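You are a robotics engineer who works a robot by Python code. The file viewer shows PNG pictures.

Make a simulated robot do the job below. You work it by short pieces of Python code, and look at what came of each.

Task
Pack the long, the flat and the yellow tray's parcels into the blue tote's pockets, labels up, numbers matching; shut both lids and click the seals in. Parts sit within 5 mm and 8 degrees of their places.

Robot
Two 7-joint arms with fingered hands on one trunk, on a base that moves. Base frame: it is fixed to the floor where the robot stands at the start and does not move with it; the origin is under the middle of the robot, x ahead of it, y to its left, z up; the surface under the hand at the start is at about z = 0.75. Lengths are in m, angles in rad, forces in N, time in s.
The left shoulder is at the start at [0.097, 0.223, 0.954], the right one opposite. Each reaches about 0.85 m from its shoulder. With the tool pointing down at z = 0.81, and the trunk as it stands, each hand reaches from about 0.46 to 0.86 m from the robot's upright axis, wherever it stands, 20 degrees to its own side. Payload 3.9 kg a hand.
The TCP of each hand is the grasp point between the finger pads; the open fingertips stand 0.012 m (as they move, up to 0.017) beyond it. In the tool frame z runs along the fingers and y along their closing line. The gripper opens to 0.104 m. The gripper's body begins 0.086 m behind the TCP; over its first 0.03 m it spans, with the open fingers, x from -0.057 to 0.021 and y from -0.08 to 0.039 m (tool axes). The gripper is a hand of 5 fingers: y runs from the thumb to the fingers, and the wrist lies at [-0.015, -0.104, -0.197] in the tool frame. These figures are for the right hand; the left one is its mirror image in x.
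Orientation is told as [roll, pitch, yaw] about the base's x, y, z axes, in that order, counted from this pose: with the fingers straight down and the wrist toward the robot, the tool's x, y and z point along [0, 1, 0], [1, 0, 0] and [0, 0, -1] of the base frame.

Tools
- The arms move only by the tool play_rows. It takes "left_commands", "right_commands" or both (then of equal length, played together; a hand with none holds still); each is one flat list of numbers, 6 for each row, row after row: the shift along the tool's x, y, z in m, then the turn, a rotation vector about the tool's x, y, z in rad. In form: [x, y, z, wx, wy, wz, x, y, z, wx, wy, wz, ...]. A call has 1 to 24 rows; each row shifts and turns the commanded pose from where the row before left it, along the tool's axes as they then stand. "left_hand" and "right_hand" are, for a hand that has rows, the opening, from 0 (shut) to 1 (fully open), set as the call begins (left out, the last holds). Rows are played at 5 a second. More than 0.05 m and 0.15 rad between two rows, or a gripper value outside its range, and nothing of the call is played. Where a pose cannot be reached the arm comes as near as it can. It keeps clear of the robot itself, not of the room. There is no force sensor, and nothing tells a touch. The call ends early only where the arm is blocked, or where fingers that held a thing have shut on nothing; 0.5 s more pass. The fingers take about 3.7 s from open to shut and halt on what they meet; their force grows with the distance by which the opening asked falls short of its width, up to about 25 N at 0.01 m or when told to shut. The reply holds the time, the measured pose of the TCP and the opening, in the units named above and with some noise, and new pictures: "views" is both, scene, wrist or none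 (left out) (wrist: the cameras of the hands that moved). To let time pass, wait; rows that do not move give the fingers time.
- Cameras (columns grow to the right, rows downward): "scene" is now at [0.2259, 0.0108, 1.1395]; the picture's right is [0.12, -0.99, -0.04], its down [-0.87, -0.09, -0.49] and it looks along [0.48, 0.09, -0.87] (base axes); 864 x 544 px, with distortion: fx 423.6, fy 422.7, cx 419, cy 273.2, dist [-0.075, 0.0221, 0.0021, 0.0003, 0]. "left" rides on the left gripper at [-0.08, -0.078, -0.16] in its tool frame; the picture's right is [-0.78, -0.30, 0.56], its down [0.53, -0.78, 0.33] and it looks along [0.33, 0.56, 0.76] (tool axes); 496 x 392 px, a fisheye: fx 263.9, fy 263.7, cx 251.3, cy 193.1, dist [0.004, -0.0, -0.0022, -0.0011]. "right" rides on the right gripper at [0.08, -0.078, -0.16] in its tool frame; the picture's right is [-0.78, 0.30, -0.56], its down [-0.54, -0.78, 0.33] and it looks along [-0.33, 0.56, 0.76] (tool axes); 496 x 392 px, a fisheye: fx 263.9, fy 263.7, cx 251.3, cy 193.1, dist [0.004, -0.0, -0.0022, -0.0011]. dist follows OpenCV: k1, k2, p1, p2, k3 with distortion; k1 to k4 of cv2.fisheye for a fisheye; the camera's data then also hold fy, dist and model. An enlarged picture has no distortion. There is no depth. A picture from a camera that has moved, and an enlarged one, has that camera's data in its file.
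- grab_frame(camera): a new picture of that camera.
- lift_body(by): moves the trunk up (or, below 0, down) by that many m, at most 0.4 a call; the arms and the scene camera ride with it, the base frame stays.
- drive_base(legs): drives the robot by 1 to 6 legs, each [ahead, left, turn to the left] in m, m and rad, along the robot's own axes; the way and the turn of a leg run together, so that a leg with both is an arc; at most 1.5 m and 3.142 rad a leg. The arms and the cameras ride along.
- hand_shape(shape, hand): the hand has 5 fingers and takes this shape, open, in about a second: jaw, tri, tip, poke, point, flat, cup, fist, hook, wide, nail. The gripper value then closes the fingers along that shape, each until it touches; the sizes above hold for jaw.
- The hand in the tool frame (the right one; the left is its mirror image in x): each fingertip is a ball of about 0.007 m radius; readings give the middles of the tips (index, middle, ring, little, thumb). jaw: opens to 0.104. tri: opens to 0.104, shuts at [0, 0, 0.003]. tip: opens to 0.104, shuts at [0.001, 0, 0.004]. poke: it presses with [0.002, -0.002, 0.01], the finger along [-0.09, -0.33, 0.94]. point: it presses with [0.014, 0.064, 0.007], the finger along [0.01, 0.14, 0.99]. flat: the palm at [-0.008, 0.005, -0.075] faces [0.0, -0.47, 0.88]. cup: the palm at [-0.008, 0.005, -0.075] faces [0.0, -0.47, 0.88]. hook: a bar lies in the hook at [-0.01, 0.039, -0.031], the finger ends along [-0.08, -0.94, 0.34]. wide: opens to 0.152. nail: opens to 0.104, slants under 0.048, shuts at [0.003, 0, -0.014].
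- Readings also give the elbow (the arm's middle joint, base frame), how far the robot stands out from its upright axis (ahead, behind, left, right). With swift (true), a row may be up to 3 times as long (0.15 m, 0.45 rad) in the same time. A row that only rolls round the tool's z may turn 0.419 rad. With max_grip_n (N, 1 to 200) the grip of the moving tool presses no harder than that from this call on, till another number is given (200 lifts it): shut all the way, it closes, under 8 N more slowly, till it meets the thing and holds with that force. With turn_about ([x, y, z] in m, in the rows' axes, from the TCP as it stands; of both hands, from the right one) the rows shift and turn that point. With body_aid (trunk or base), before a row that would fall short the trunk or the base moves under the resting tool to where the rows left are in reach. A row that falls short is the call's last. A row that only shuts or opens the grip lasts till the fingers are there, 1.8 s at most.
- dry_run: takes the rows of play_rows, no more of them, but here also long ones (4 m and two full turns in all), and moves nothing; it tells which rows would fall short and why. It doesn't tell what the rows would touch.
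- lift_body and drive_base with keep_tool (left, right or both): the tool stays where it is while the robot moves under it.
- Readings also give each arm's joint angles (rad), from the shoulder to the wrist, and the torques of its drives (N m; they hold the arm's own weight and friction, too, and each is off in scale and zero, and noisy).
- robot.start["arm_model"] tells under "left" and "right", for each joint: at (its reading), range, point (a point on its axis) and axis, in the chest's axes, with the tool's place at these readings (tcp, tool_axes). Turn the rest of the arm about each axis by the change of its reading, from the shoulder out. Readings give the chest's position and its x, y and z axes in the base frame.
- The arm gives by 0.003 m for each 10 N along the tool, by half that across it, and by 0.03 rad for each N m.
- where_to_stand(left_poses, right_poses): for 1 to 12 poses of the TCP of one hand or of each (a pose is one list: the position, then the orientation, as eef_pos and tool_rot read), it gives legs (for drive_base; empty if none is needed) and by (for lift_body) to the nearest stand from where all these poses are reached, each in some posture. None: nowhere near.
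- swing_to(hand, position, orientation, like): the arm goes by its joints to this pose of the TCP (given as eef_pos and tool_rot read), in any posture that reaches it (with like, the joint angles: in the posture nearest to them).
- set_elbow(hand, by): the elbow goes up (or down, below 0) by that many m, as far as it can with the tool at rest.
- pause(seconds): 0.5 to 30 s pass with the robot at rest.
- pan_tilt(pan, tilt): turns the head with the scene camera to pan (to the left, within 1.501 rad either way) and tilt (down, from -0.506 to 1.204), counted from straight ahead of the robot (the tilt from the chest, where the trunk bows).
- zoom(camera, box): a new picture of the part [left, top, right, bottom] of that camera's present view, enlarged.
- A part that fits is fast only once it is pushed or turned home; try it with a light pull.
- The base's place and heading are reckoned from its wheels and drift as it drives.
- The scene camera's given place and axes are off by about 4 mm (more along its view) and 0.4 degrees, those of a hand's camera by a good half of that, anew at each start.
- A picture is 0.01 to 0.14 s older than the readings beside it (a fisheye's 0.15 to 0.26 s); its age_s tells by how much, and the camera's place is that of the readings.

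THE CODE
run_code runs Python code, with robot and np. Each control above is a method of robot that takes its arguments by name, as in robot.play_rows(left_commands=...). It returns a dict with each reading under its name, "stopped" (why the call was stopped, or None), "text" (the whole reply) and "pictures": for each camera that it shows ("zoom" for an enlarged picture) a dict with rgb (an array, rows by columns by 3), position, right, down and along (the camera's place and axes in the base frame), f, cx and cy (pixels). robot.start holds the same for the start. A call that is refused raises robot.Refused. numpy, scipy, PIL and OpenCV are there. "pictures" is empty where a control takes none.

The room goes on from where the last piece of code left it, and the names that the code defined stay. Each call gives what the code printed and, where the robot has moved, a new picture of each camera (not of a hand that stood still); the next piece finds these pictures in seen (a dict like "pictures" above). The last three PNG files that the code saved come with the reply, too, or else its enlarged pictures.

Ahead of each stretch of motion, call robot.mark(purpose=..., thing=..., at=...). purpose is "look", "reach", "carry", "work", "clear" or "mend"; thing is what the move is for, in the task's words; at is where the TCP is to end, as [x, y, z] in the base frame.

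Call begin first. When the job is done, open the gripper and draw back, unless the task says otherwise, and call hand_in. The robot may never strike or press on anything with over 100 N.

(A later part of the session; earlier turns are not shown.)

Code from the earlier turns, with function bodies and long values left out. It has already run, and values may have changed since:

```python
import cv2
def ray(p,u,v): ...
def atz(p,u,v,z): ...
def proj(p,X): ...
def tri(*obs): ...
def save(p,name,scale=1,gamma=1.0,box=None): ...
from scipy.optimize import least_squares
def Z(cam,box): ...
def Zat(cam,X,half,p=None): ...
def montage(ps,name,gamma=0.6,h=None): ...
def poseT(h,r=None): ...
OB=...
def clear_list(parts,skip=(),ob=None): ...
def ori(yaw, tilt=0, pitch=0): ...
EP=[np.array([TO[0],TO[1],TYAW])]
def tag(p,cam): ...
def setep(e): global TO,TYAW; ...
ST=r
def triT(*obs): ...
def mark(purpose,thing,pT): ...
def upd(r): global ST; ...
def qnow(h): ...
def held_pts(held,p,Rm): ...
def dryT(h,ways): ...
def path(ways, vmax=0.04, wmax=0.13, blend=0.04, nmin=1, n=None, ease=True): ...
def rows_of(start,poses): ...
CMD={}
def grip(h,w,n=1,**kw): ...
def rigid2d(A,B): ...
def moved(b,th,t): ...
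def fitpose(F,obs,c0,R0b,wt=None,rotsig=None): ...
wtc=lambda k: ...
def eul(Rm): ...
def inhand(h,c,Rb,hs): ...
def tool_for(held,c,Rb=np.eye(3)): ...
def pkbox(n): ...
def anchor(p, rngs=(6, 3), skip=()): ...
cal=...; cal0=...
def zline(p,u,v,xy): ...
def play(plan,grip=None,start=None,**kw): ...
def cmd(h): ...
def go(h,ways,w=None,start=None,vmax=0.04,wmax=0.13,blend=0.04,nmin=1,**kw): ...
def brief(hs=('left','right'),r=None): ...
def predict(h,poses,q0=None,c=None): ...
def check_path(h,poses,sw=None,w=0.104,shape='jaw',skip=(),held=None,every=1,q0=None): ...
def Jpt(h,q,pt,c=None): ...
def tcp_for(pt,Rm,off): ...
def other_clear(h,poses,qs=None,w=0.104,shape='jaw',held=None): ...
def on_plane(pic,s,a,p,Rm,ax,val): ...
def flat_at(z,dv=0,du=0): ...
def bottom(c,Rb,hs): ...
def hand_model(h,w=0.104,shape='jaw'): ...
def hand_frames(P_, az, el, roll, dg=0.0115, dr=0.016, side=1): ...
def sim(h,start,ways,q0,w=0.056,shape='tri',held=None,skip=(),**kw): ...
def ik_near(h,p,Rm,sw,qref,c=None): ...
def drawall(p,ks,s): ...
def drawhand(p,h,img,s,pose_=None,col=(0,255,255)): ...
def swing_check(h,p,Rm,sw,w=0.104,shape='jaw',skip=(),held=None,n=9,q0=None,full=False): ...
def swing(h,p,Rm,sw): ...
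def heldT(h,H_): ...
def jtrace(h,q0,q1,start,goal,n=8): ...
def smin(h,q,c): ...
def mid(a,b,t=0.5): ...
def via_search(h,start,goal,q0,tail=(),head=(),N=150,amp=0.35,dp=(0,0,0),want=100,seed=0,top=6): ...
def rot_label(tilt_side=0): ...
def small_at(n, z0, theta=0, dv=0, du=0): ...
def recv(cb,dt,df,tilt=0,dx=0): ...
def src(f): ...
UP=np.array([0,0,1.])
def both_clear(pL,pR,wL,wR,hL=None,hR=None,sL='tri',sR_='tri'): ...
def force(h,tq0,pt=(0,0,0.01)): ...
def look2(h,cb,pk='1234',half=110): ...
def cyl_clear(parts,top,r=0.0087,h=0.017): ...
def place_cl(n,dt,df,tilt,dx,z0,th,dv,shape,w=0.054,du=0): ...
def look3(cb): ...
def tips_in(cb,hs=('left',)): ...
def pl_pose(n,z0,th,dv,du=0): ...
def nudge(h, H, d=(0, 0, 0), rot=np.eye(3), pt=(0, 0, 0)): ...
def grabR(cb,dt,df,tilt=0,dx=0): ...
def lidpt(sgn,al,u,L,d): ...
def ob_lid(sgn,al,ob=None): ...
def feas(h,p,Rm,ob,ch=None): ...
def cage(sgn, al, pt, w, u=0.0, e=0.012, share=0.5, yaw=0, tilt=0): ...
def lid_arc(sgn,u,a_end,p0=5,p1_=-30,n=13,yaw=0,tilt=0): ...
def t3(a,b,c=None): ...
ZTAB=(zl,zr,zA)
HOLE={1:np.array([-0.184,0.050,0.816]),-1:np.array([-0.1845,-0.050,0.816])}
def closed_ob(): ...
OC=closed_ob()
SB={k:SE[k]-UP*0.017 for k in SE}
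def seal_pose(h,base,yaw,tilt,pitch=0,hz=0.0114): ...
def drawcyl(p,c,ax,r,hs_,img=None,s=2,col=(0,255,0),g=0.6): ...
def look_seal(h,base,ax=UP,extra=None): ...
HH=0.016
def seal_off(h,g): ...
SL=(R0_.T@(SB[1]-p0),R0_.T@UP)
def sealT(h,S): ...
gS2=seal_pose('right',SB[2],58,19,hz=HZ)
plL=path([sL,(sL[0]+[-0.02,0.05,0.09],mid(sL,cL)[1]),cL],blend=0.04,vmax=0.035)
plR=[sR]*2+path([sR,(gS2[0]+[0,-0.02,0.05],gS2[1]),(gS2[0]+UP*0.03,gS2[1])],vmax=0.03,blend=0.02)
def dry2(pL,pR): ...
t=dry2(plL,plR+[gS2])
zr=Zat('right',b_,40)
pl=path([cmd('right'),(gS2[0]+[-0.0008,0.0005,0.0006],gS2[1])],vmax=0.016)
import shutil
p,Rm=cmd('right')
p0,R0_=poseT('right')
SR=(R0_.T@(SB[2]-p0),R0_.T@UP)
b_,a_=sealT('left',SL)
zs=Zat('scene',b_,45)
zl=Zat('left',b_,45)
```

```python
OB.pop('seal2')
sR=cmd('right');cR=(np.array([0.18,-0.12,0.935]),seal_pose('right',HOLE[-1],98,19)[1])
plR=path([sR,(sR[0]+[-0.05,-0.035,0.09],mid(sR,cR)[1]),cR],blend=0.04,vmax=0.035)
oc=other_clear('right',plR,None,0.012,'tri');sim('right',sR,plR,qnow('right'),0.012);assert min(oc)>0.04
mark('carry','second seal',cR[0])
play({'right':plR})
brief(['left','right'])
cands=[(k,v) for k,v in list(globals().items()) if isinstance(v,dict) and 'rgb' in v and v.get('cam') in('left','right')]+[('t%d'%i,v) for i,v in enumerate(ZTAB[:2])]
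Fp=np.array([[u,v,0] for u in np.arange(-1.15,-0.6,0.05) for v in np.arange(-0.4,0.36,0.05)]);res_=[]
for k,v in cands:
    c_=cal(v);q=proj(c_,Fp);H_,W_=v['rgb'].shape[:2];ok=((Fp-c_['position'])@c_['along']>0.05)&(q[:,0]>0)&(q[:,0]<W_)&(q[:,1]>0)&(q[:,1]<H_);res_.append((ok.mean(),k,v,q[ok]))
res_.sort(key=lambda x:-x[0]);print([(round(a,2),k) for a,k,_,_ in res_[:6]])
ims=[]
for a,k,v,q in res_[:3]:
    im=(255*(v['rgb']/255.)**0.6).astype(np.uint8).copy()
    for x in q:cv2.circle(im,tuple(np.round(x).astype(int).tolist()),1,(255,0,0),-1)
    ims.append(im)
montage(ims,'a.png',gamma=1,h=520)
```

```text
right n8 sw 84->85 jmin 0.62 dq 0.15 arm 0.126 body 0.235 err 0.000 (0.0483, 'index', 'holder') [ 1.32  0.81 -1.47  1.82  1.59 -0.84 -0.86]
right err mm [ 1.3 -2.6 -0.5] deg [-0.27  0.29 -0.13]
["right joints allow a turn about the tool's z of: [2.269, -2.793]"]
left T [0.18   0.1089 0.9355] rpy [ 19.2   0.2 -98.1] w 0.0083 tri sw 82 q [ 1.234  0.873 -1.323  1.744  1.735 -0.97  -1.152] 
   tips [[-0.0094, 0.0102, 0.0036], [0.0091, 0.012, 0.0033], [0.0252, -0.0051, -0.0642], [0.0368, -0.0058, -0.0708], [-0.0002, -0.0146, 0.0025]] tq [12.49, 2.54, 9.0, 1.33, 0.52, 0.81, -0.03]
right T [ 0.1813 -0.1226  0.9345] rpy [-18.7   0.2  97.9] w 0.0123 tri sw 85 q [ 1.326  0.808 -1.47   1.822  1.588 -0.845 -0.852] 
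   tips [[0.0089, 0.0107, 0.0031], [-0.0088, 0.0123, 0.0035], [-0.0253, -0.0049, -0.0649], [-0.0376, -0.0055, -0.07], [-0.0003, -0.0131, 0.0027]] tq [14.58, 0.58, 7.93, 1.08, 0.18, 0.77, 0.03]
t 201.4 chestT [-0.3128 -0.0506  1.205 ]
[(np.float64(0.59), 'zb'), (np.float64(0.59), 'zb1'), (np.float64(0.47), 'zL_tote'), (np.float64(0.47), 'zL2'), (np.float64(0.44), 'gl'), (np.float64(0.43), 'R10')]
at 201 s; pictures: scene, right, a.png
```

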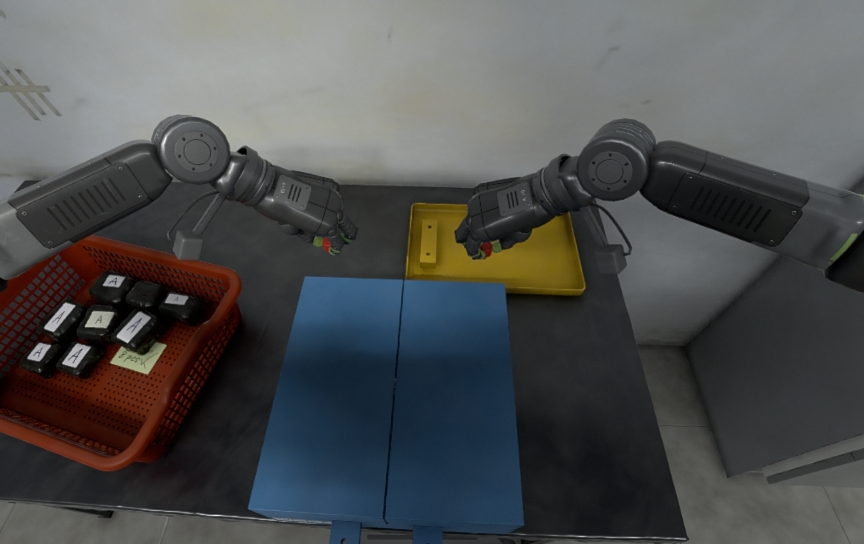

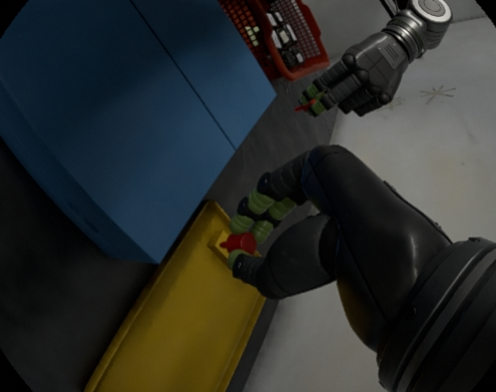

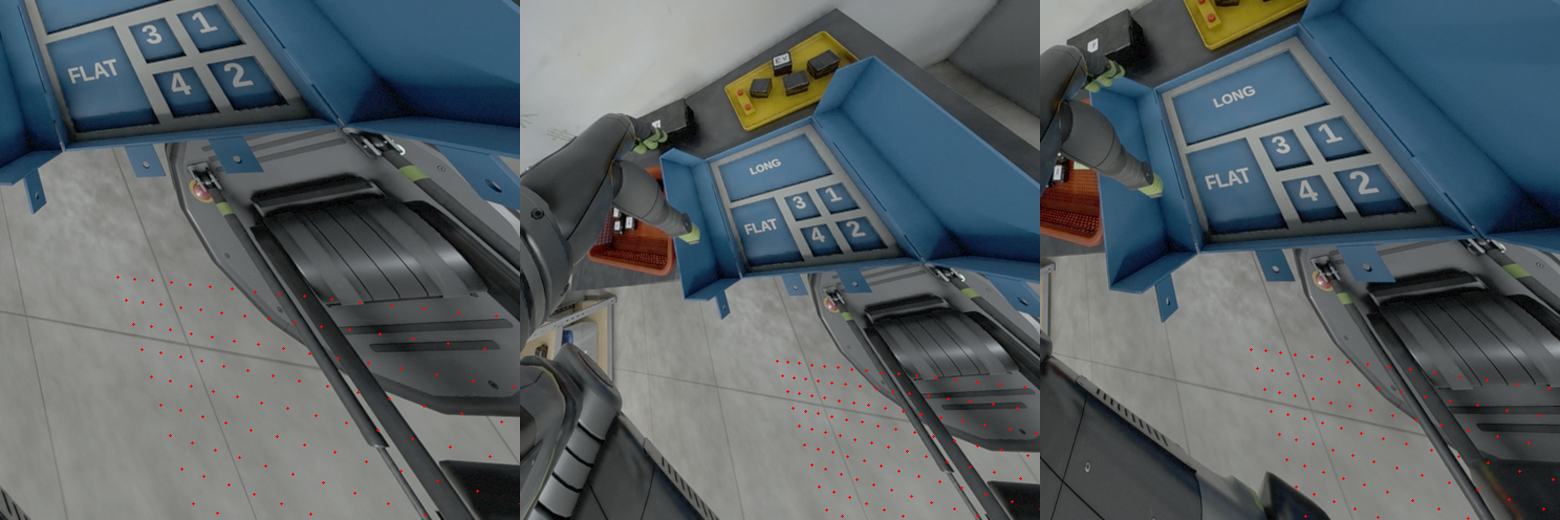

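```python
zRef=Z('scene',(190,265,610,544));save(zRef,'c.png',2,0.6)
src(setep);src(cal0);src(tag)
mark('carry','both seals',HOLE[-1]+UP*0.12)
r=upd(robot.drive_base(legs=[[-0.37,0.06,0.0]]));print(r['stopped'])
EP.append(np.array(EP[-1]).copy());CMD.clear()
brief(['left','right'])
zN=Zat('scene',np.array([-0.06,0,0.85]),170)
img=drawall(zN,['lids','tab1','tab-1'],2)
for s in(1,-1):img=drawcyl(zN,HOLE[s],UP,0.004,(0,),img)
save(img,'a.png')
```

```text
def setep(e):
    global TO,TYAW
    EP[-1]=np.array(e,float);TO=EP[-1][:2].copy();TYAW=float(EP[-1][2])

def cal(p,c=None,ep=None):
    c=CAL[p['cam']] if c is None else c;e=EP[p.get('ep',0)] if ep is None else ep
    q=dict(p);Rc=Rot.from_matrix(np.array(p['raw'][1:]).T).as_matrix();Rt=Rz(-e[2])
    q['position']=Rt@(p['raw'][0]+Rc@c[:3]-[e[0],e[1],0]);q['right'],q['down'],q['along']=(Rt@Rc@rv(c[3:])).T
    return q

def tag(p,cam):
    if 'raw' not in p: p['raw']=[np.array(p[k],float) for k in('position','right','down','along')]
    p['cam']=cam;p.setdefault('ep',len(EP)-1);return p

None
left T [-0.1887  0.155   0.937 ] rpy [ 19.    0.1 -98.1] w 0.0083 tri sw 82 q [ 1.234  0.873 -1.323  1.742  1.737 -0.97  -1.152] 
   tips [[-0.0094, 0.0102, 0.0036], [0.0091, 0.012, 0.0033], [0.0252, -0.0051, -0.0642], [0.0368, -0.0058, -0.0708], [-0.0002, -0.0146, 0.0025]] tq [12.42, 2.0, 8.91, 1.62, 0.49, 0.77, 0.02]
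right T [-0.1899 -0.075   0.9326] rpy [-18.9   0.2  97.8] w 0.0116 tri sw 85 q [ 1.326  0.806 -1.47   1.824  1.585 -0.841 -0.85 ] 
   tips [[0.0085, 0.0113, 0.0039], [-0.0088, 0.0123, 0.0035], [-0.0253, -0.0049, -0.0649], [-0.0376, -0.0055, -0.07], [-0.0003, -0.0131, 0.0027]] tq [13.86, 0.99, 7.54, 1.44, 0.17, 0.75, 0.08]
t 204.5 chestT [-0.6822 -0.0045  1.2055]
at 204 s; pictures: scene, right, left, c.png, a.png
```

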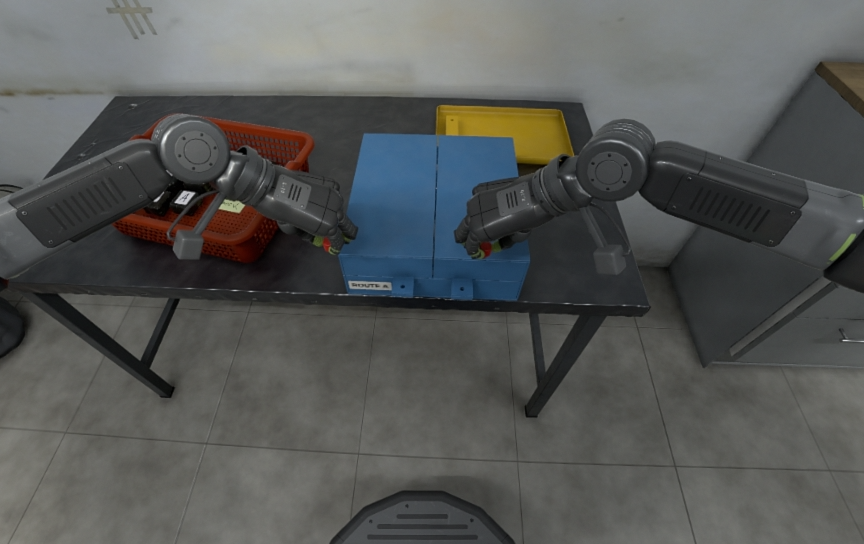

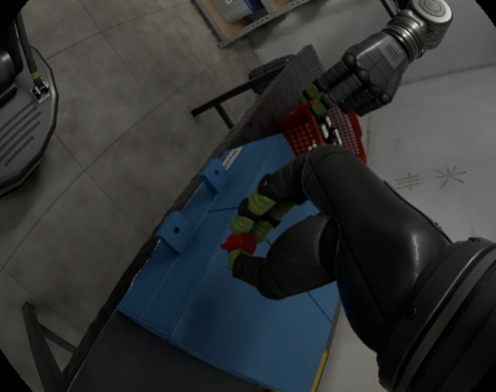

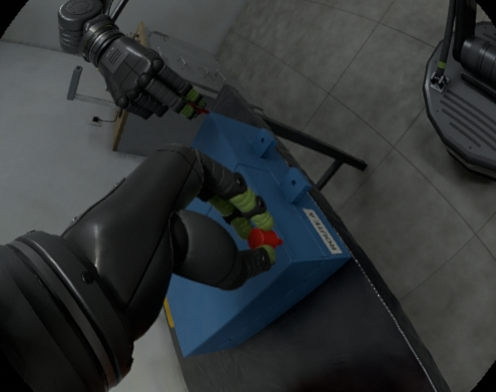

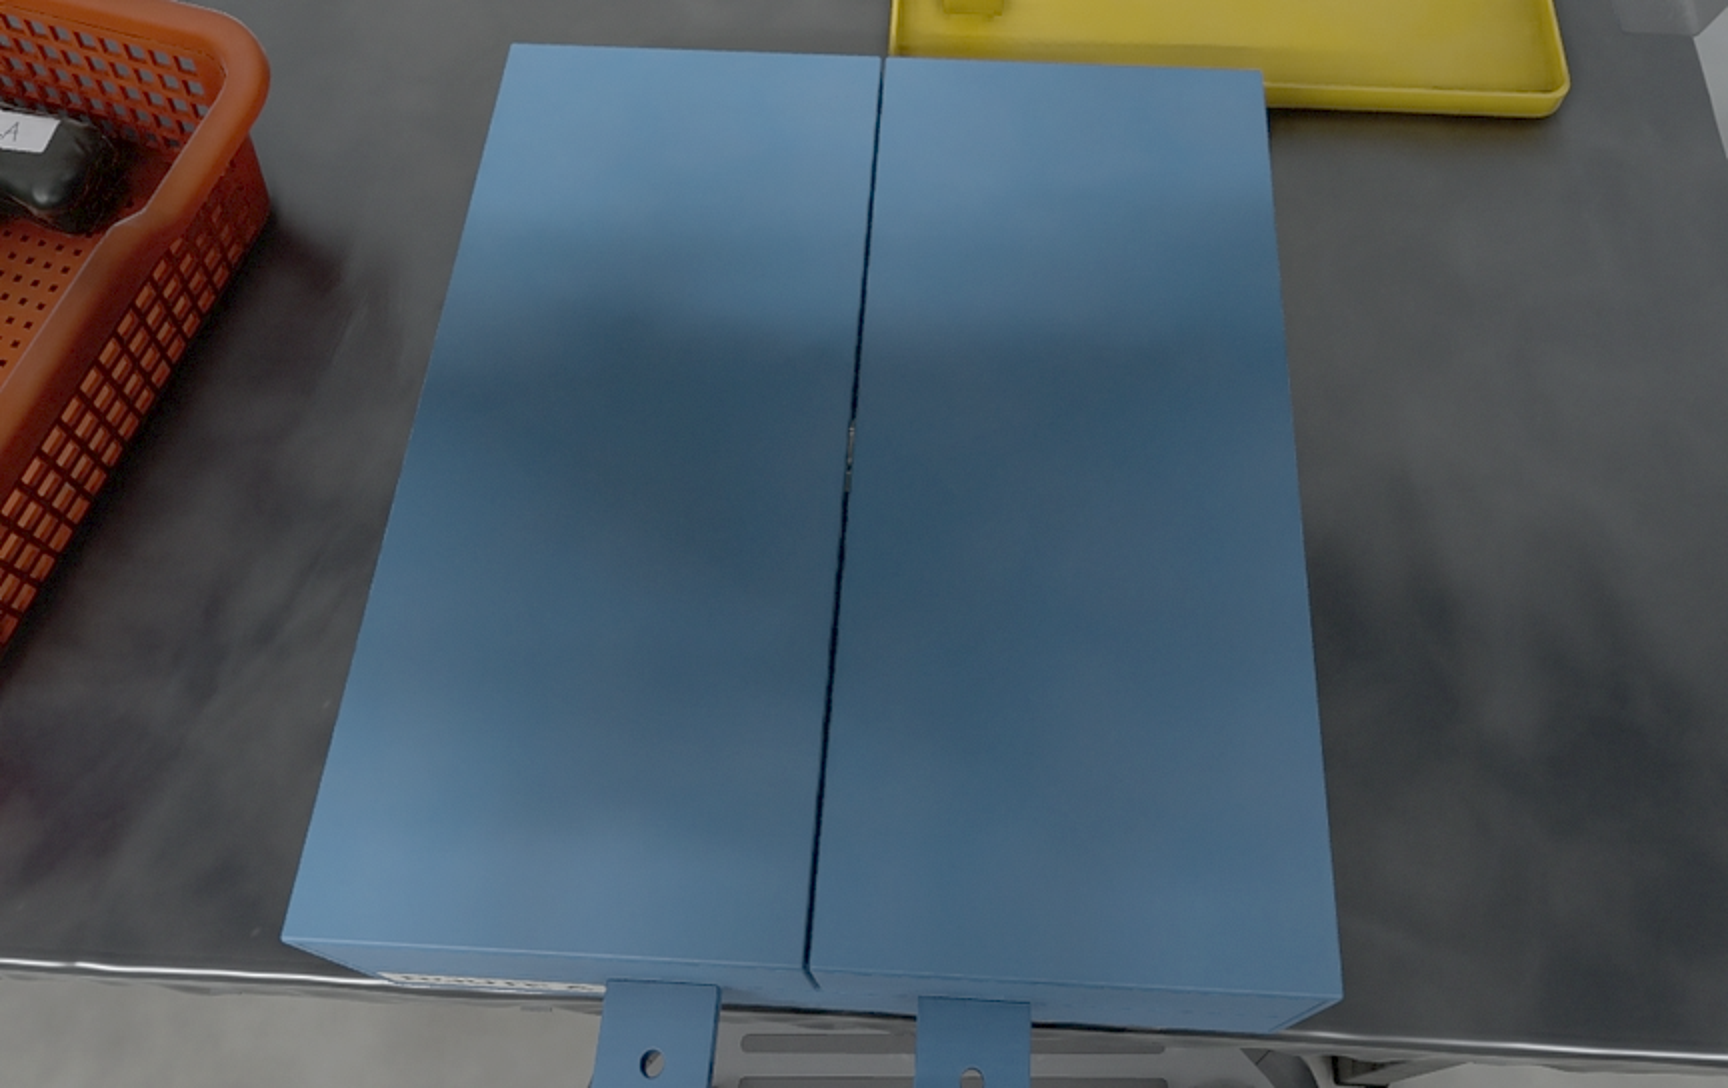

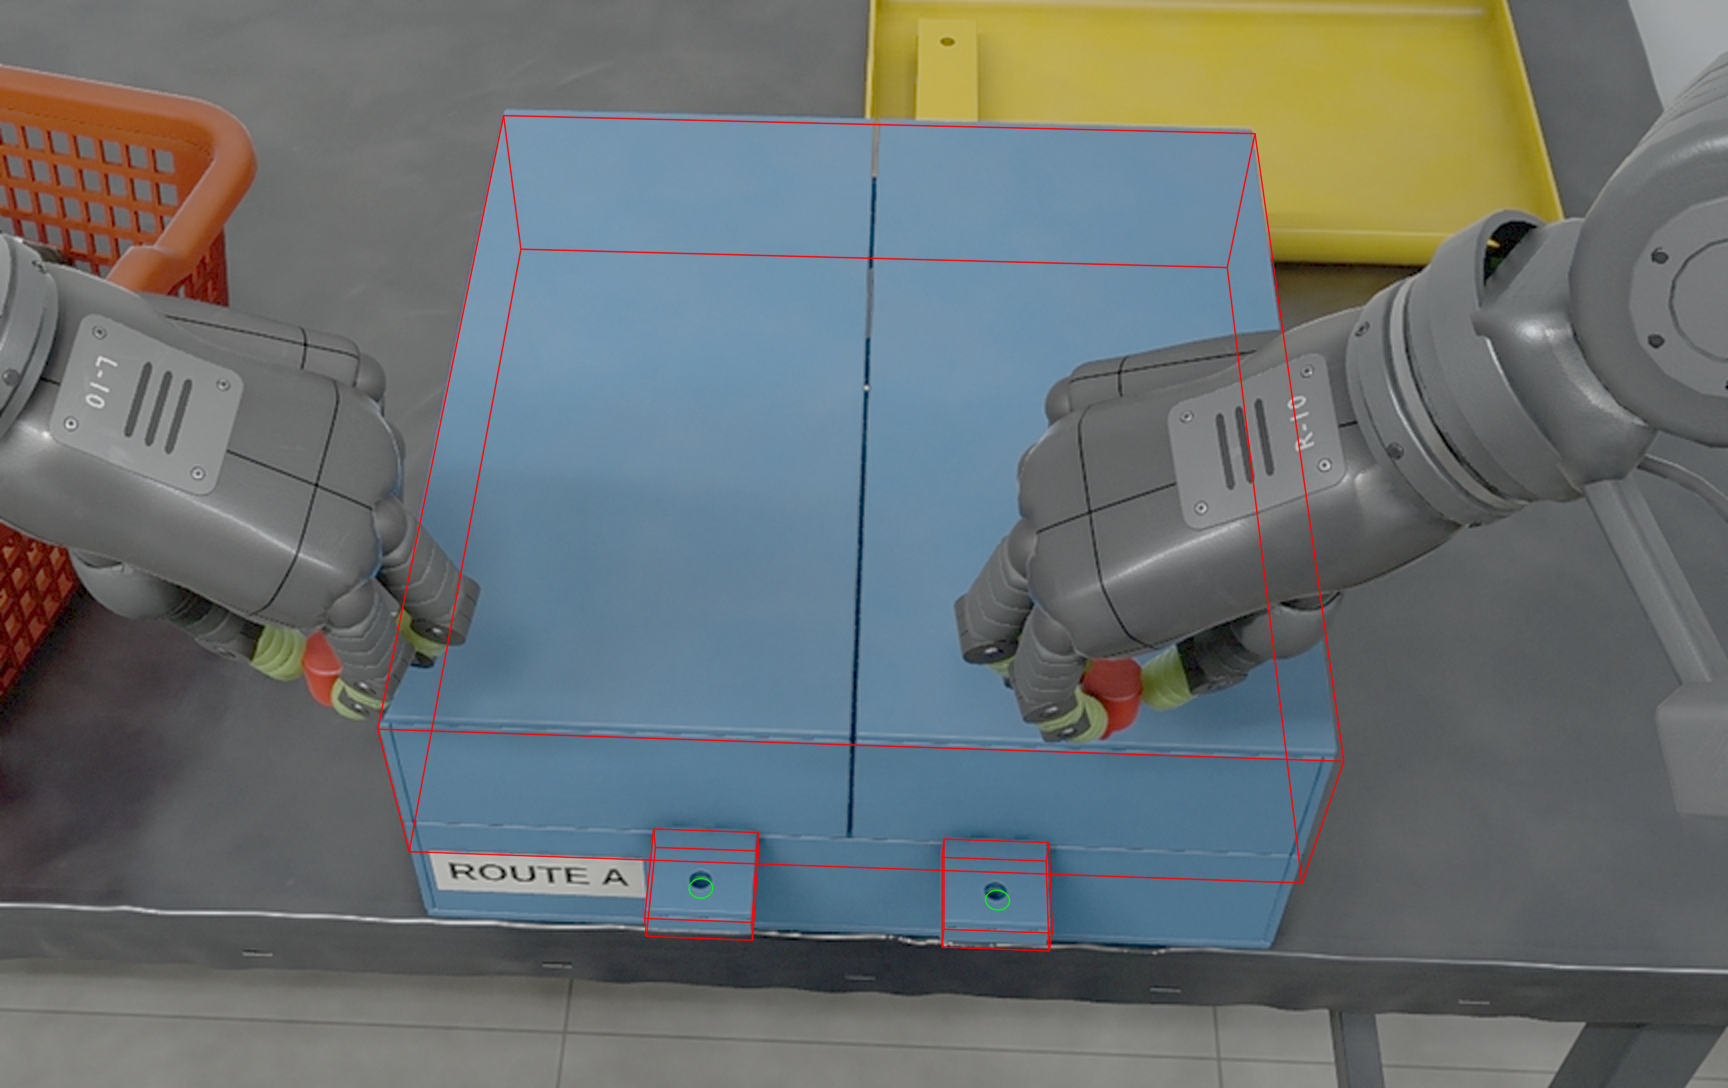

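```python
upd(robot.pause(seconds=0.5))
ZH={(s,c):Zat(c,HOLE[s],25 if c!='scene' else 40) for s in(1,-1) for c in('left','scene','right')}
def sq(z,img):
    return img[:,(img.shape[1]-img.shape[0])//2:(img.shape[1]+img.shape[0])//2]
def grid(rows,name,n=496):
    save(np.vstack([np.hstack([cv2.resize(sq(None,i),(n,n),interpolation=cv2.INTER_AREA) for i in r]) for r in rows]),name)
grid([[drawcyl(ZH[s,c],HOLE[s],UP,0.004,(0,)) for c in('left','scene','right')] for s in(1,-1)],'a.png')
ZSe={(h,c):Zat(c,sealT(h,S)[0],{'scene':40}.get(c,30 if c==h else 22)) for h,S in(('left',SL),('right',SR)) for c in('left','scene','right')}
grid([[drawcyl(ZSe[h,c],*sealT(h,S),0.0087,()) for c in('left','scene','right')] for h,S in(('left',SL),('right',SR))],'b.png')
```

```text
at 205 s; pictures: scene, a.png, b.png
```

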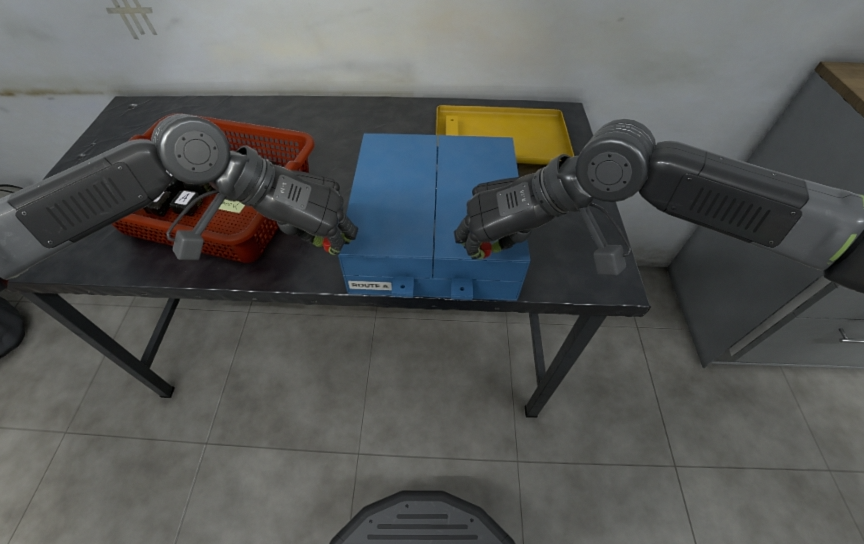

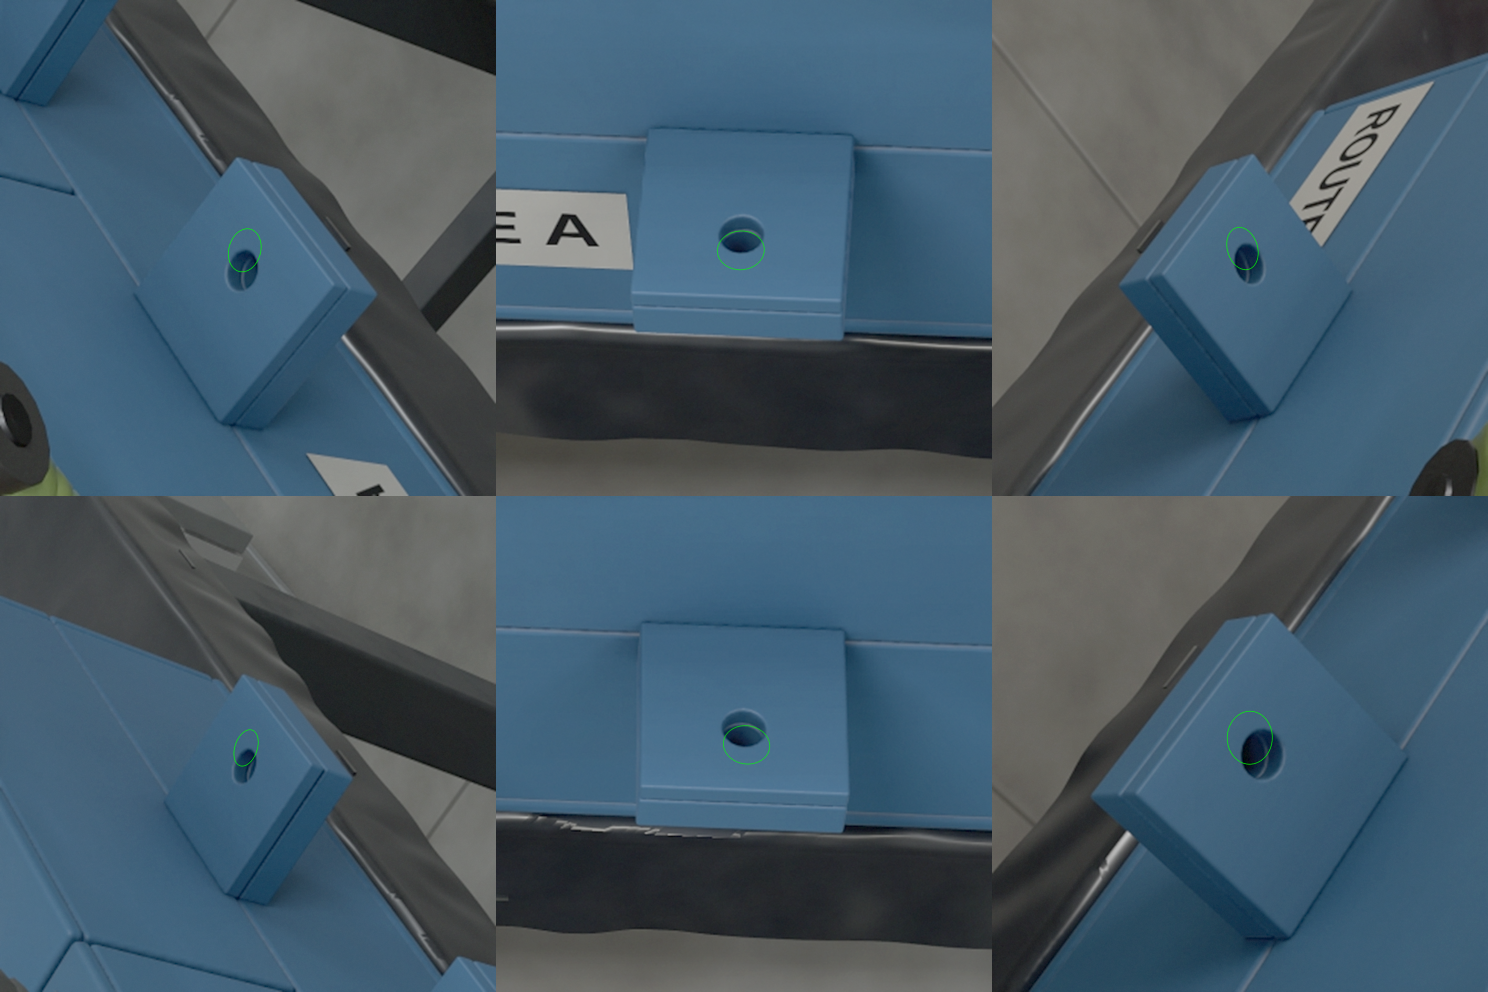

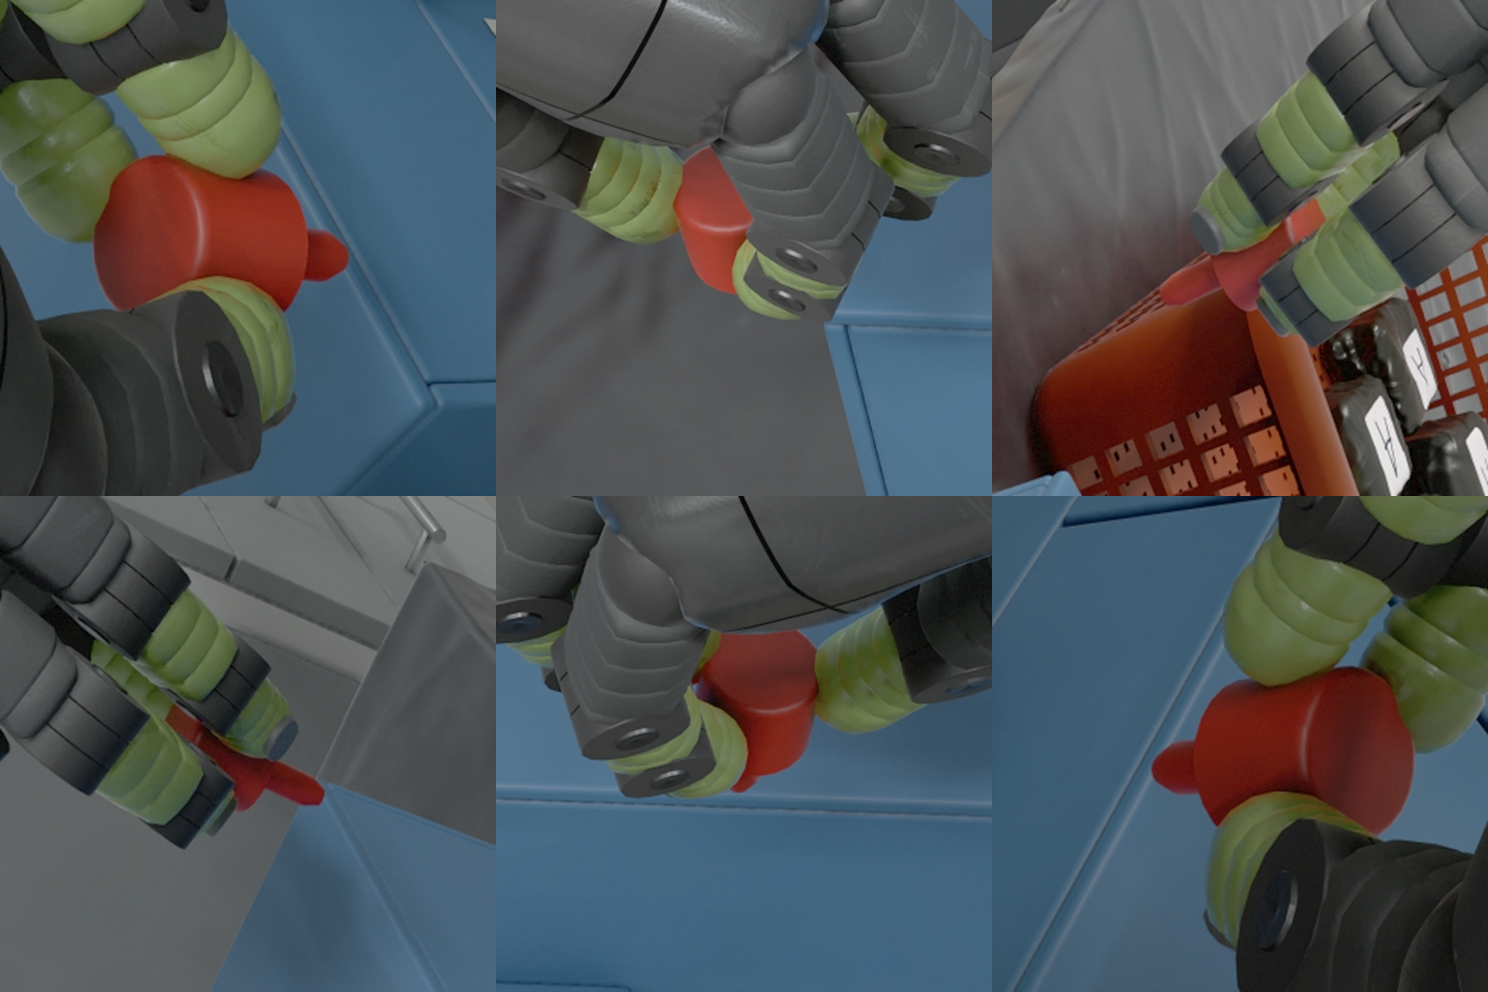

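```python
def tile(z,x,y,n=496):
    H_,W_=z['rgb'].shape[:2];s=n/H_;return ((x%n)+0.5)/s-0.5+(W_-H_)/2,((y%n)+0.5)/s-0.5
for s,pts in((1,((242,271),(741,234),(1249,263))),(-1,((245,766),(744,728),(1262,753)))):
    ob=[(cal(ZH[s,c]),*tile(ZH[s,c],*p)) for c,p in zip(('left','scene','right'),pts)];X,e=tri(*ob);print(s,np.round(X,4),np.round(np.array(e)*1000,1),[np.round(atz(*o,0.815)[:2],4) for o in ob]);globals()['HX%d'%(s+1)]=X
for s,pts in((1,((137,292),(853,135),(1273,413))),(-1,((165,804),(845,630),(1287,938)))):
    ob=[(cal(ZH[s,c]),*tile(ZH[s,c],*p)) for c,p in zip(('left','scene','right'),pts)];X,e=tri(*ob);print('tab root',s,np.round(X,4),np.round(np.array(e)*1000,1))
def seal_sdf(X,b,a,L):
    d=X-b;h=d@a;r=np.linalg.norm(d-h[...,None]*a,axis=-1);e=0.0009
    dr=r-(0.0087-e);dz=np.abs(h-HH/2)-(HH/2-e);head=np.hypot(np.maximum(dr,0),np.maximum(dz,0))+np.minimum(np.maximum(dr,dz),0)-e
    pin=np.maximum.reduce([r-0.00285,-h-L,h-0.002,(r-0.0012-(h+L)*0.55)/1.14]);return np.minimum(head,pin)
def snap(z,pts):
    a=cv2.GaussianBlur(z['rgb'].astype(np.float32),(0,0),1.0);m=((a[...,0]-a[...,1])>0.35*(a[...,0]+5)).astype(np.uint8)
    C=np.vstack([c[:,0] for c in cv2.findContours(cv2.resize(m,None,fx=2,fy=2,interpolation=cv2.INTER_NEAREST),cv2.RETR_LIST,cv2.CHAIN_APPROX_NONE)[0]])/2-0.25
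    out=[]
    for p in pts:
        d=np.linalg.norm(C-p,axis=1);out.append(C[d.argmin()] if d.min()<4 else np.array(p))
    return out
def fit_seal(views,b0,a0,L=None):
    V=[]
    for z,sil,rim,sn in views:
        c_=cal(z);P=[tile(z,*p) for p in sil];P=snap(z,P) if sn else P
        V.append((c_,[ray(c_,*p)[1] for p in P],[ray(c_,*tile(z,*p))[1] for p in rim]))
    e1=np.cross(a0,[0,1,0]);e1/=np.linalg.norm(e1);e2=np.cross(a0,e1);ts=np.linspace(-0.025,0.025,400)
    def un(x): a=a0+x[3]*e1*50+x[4]*e2*50;return b0+x[:3],a/np.linalg.norm(a),(L or 0.014+x[5])
    def res(x):
        b,a,L_=un(x);r=[x[5]*100]
        for i,(c_,S,Rr) in enumerate(V):
            of=x[6+2*i:8+2*i];o=c_['position']+c_['right']*of[0]+c_['down']*of[1];r+=list(of/(0.0007 if i==0 else 0.0012)*0.15)
            for d in S:d=d/np.linalg.norm(d);r.append(seal_sdf(o+d*((b-o)@d+ts)[:,None],b,a,L_).min()*1000)
            for d in Rr:
                top=b+a*(HH-0.0003);X=o+d*((top-o)@a)/(d@a);r.append((np.linalg.norm(X-top)-0.0084)*1000*0.6)
        return np.array(r)
    s=least_squares(res,np.zeros(6+2*len(V))+1e-5,x_scale=0.001,diff_step=None,loss='soft_l1',f_scale=0.2);b,a,L_=un(s.x)
    print('base',np.round(b,4),'tilt u %.1f v %.1f'%tuple(np.degrees(a[:2])),'L %.4f'%L_,'rms %.2f'%np.sqrt(np.mean(s.fun**2)),'offs',np.round(s.x[6:]*1000,1));return b,a,L_
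vL=[(ZSe['left','left'],[(94,248),(97,272),(105,295),(120,309),(112,180),(130,162),(152,155),(268,171),(290,187),(303,215),(301,285),(289,308),(312,230),(325,231),(312,281),(326,279),(348,256)],[(183,176),(198,205),(202,235),(196,266)],1),
 (ZSe['left','scene'],[(674,205),(681,240),(694,270),(712,287),(730,292)],[(690,222),(712,229),(735,228)],1),
 (ZSe['left','right'],[(1162,296),(1190,264),(1205,254),(1195,301),(1215,290),(1226,295),(1245,309)],[],0)]
vR=[(ZSe['right','right'],[(1413,760),(1408,790),(1395,818),(1380,833),(1385,680),(1360,668),(1338,668),(1240,680),(1215,695),(1200,725),(1200,800),(1214,826),(1185,741),(1185,794),(1152,770)],[(1322,683),(1308,715),(1305,750),(1310,780)],1),
 (ZSe['right','scene'],[(816,690),(811,730),(803,755),(785,769),(762,775),(740,791)],[(735,706),(765,711),(795,703)],1),
 (ZSe['right','left'],[(323,800),(290,768),(305,776),(280,797),(300,805),(258,800),(243,810)],[],1)]
FIT={'left':fit_seal(vL,*sealT('left',SL)),'right':fit_seal(vR,*sealT('right',SR))}
def drawseal(z,b,a,L,img=None):
    img=drawcyl(z,b,a,0.0087,(0,HH),img);img=drawcyl(z,b,a,0.00285,(-L+0.003,),img);return drawcyl(z,b,a,0.0012,(-L,),img)
grid([[drawseal(ZSe[h,c],*FIT[h]) for c in('left','scene','right')] for h in('left','right')],'b.png')
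```

```text
1 [-0.1799  0.0507  0.814 ] [0.4 0.6 0.3] [array([-0.1806,  0.0519]), array([-0.1801,  0.0502]), array([-0.1805,  0.05  ])]
-1 [-0.1803 -0.0496  0.8141] [0.5 0.5 0.1] [array([-0.1813, -0.048 ]), array([-0.1804, -0.0498]), array([-0.1807, -0.0499])]
tab root 1 [-0.158   0.0327  0.8137] [0.8 0.7 0.4]
tab root -1 [-0.1578 -0.0677  0.813 ] [0.3 0.5 0.3]
base [-0.189   0.1559  0.9229] tilt u -3.4 v -1.3 L 0.0143 rms 0.18 offs [-0.2 -0.2 -2.3  0.5  1.7 -3.2]
base [-0.1865 -0.0755  0.9202] tilt u -3.2 v 1.1 L 0.0147 rms 0.15 offs [ 0.  -0.3  0.5  0.3 -1.  -1.6]
at 205 s; pictures: b.png
```

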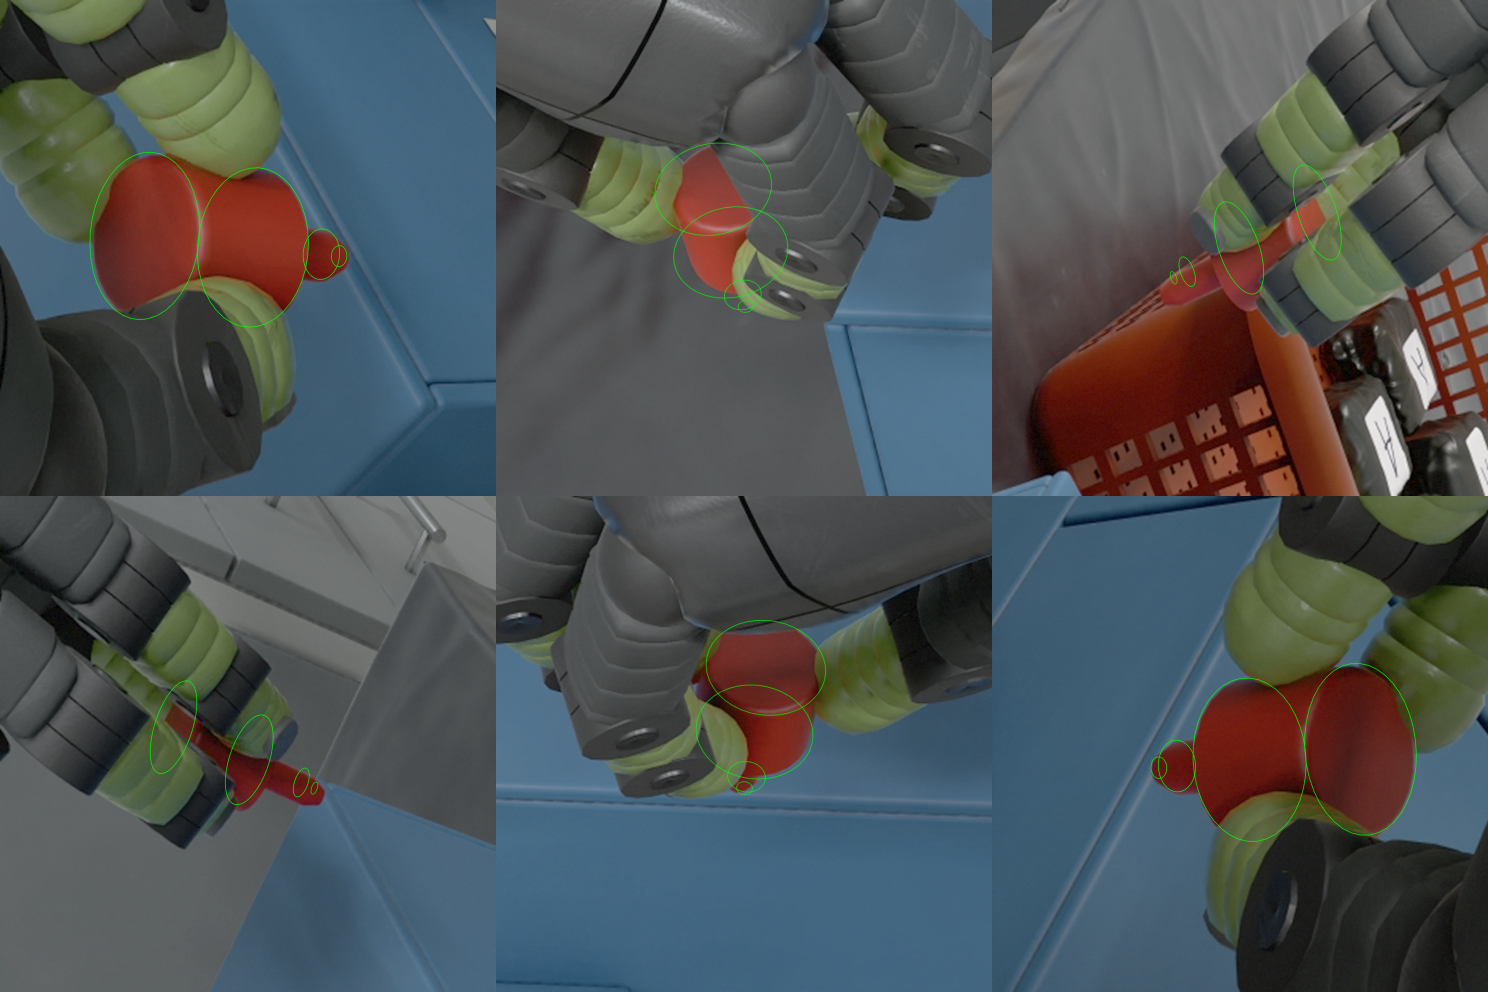

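```python
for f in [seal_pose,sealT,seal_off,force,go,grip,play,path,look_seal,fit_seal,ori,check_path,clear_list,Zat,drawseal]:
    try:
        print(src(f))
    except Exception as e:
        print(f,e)
print(FIT,SL,SR,HOLE,OC)
print({k:v for k,v in OB.items() if k in ('lids','tab1','tab-1')})
brief(['left','right'])
```

```text
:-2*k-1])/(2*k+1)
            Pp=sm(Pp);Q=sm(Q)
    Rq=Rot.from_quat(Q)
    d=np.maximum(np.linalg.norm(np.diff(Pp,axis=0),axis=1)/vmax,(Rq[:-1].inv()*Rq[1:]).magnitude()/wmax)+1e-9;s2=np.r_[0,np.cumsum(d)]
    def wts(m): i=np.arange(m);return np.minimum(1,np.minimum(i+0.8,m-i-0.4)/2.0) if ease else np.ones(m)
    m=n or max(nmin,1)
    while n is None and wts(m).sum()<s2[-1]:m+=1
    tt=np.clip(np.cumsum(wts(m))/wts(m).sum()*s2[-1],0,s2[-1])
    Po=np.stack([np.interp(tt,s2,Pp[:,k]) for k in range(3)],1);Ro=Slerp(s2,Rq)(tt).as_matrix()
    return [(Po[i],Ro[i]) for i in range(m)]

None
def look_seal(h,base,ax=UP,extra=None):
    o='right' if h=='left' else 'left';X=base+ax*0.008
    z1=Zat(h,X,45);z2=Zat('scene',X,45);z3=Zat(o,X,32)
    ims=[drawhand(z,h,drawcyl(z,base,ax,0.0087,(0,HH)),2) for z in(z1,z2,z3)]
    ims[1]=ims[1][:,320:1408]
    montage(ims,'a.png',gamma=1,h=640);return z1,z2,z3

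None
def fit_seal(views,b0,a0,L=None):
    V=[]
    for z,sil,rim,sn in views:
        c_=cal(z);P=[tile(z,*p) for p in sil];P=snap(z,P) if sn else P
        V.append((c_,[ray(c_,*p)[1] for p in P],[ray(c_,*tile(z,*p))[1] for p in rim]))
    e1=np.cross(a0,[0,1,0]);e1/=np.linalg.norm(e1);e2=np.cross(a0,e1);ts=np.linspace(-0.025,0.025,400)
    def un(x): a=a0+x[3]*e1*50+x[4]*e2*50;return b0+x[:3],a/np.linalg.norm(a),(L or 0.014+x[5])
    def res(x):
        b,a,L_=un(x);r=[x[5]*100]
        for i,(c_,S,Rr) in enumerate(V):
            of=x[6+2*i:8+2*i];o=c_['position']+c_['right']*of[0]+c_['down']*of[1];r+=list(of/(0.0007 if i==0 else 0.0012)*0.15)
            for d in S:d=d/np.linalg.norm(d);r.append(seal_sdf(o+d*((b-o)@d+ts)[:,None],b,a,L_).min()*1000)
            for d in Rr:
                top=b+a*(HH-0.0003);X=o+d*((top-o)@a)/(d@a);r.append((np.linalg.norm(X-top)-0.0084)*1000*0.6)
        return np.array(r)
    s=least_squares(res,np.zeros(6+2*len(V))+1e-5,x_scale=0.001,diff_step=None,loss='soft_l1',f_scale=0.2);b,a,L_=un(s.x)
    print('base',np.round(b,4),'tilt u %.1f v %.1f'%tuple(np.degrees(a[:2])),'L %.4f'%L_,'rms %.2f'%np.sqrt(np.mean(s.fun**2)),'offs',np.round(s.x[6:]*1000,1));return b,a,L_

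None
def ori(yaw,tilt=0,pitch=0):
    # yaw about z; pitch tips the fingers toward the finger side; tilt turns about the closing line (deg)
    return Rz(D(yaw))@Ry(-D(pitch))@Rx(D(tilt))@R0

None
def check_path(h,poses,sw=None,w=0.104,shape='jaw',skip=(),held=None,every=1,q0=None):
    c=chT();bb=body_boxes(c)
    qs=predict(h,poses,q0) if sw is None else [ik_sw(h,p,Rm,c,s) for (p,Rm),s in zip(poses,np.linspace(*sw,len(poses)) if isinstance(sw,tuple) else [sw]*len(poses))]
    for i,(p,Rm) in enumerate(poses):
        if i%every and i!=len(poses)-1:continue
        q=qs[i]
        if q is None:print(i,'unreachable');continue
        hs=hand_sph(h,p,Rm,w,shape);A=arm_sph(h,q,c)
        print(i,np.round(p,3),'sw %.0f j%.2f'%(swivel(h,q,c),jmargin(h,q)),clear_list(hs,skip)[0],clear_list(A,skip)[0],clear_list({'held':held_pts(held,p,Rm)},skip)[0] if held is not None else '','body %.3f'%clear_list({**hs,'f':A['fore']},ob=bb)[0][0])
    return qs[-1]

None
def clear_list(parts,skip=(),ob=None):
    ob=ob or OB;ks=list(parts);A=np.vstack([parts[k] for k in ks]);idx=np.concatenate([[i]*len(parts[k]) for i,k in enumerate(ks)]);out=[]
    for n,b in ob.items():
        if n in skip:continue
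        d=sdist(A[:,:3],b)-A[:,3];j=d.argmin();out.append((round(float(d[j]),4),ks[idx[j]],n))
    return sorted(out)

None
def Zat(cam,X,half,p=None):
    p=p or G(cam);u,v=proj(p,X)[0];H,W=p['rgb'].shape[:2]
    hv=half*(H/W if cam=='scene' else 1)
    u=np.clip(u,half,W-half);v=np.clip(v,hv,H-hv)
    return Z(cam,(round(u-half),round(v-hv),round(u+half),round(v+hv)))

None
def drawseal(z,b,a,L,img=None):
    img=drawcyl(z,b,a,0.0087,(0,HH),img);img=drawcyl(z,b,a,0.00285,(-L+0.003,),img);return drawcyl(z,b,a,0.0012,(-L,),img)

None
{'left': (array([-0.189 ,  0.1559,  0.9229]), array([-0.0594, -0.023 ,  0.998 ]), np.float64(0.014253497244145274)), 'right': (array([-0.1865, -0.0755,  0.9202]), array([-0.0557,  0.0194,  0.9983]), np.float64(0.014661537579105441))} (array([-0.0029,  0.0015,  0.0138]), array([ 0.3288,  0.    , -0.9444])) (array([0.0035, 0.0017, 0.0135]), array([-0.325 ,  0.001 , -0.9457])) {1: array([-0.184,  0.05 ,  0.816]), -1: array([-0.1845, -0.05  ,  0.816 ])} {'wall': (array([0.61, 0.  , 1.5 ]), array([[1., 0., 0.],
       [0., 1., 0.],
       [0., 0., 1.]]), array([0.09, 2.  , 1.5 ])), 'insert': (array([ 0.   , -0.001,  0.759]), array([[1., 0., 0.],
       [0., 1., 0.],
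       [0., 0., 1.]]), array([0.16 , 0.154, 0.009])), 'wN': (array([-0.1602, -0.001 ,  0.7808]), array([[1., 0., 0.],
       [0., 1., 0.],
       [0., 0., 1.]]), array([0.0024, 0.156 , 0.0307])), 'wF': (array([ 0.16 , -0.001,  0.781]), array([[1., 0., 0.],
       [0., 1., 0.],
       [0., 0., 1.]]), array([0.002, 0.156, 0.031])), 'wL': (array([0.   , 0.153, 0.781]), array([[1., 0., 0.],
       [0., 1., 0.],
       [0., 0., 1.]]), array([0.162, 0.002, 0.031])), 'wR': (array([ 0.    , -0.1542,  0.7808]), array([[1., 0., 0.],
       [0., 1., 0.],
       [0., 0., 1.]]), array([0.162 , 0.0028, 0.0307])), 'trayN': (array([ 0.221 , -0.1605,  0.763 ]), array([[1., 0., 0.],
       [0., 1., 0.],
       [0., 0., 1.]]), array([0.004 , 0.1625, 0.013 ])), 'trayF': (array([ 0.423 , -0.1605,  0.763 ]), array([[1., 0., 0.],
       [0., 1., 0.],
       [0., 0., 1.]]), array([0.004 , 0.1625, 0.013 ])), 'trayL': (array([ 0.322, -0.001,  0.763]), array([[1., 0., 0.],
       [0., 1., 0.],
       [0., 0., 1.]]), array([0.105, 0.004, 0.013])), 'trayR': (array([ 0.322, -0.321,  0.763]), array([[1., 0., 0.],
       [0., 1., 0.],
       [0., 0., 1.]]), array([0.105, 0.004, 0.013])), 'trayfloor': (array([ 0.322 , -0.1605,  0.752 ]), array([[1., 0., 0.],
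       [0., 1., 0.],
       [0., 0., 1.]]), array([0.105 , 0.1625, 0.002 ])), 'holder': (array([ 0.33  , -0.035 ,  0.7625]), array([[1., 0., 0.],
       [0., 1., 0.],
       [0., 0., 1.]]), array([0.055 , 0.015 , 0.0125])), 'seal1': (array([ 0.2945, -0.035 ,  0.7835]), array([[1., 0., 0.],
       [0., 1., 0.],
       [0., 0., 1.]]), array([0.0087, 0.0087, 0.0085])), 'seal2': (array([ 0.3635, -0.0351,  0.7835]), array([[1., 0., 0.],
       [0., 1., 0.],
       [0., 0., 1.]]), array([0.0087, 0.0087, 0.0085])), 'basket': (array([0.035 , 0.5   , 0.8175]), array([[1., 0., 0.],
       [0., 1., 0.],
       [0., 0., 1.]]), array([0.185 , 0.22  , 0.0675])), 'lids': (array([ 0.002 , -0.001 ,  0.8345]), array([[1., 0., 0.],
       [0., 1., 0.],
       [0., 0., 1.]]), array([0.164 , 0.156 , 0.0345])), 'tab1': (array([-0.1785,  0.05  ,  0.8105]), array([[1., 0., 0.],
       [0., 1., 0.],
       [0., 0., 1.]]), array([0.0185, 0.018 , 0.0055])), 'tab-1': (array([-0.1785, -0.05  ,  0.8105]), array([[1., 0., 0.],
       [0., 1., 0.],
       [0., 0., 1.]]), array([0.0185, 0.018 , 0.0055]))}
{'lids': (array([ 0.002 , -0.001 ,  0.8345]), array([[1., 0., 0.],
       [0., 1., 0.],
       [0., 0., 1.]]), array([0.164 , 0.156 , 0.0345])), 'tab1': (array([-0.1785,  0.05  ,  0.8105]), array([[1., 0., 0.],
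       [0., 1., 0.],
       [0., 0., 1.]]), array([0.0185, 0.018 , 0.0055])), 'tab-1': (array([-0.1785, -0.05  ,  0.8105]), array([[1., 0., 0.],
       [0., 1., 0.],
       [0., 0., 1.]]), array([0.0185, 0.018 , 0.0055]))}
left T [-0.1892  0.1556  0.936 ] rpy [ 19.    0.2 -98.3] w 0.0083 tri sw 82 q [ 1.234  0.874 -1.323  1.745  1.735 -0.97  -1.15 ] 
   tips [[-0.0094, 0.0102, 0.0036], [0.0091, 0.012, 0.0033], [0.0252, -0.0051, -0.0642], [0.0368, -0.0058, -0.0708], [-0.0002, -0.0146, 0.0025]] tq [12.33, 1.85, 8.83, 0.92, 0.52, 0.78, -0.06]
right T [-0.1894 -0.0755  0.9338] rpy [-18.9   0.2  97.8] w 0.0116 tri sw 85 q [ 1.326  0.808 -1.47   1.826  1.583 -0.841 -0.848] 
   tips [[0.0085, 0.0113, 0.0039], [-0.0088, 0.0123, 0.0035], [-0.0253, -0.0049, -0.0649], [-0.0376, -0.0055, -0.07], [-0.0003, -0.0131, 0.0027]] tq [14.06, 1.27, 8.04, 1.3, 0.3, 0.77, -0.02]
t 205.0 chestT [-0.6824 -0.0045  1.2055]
at 205 s; pictures: none, as the robot has not moved
```

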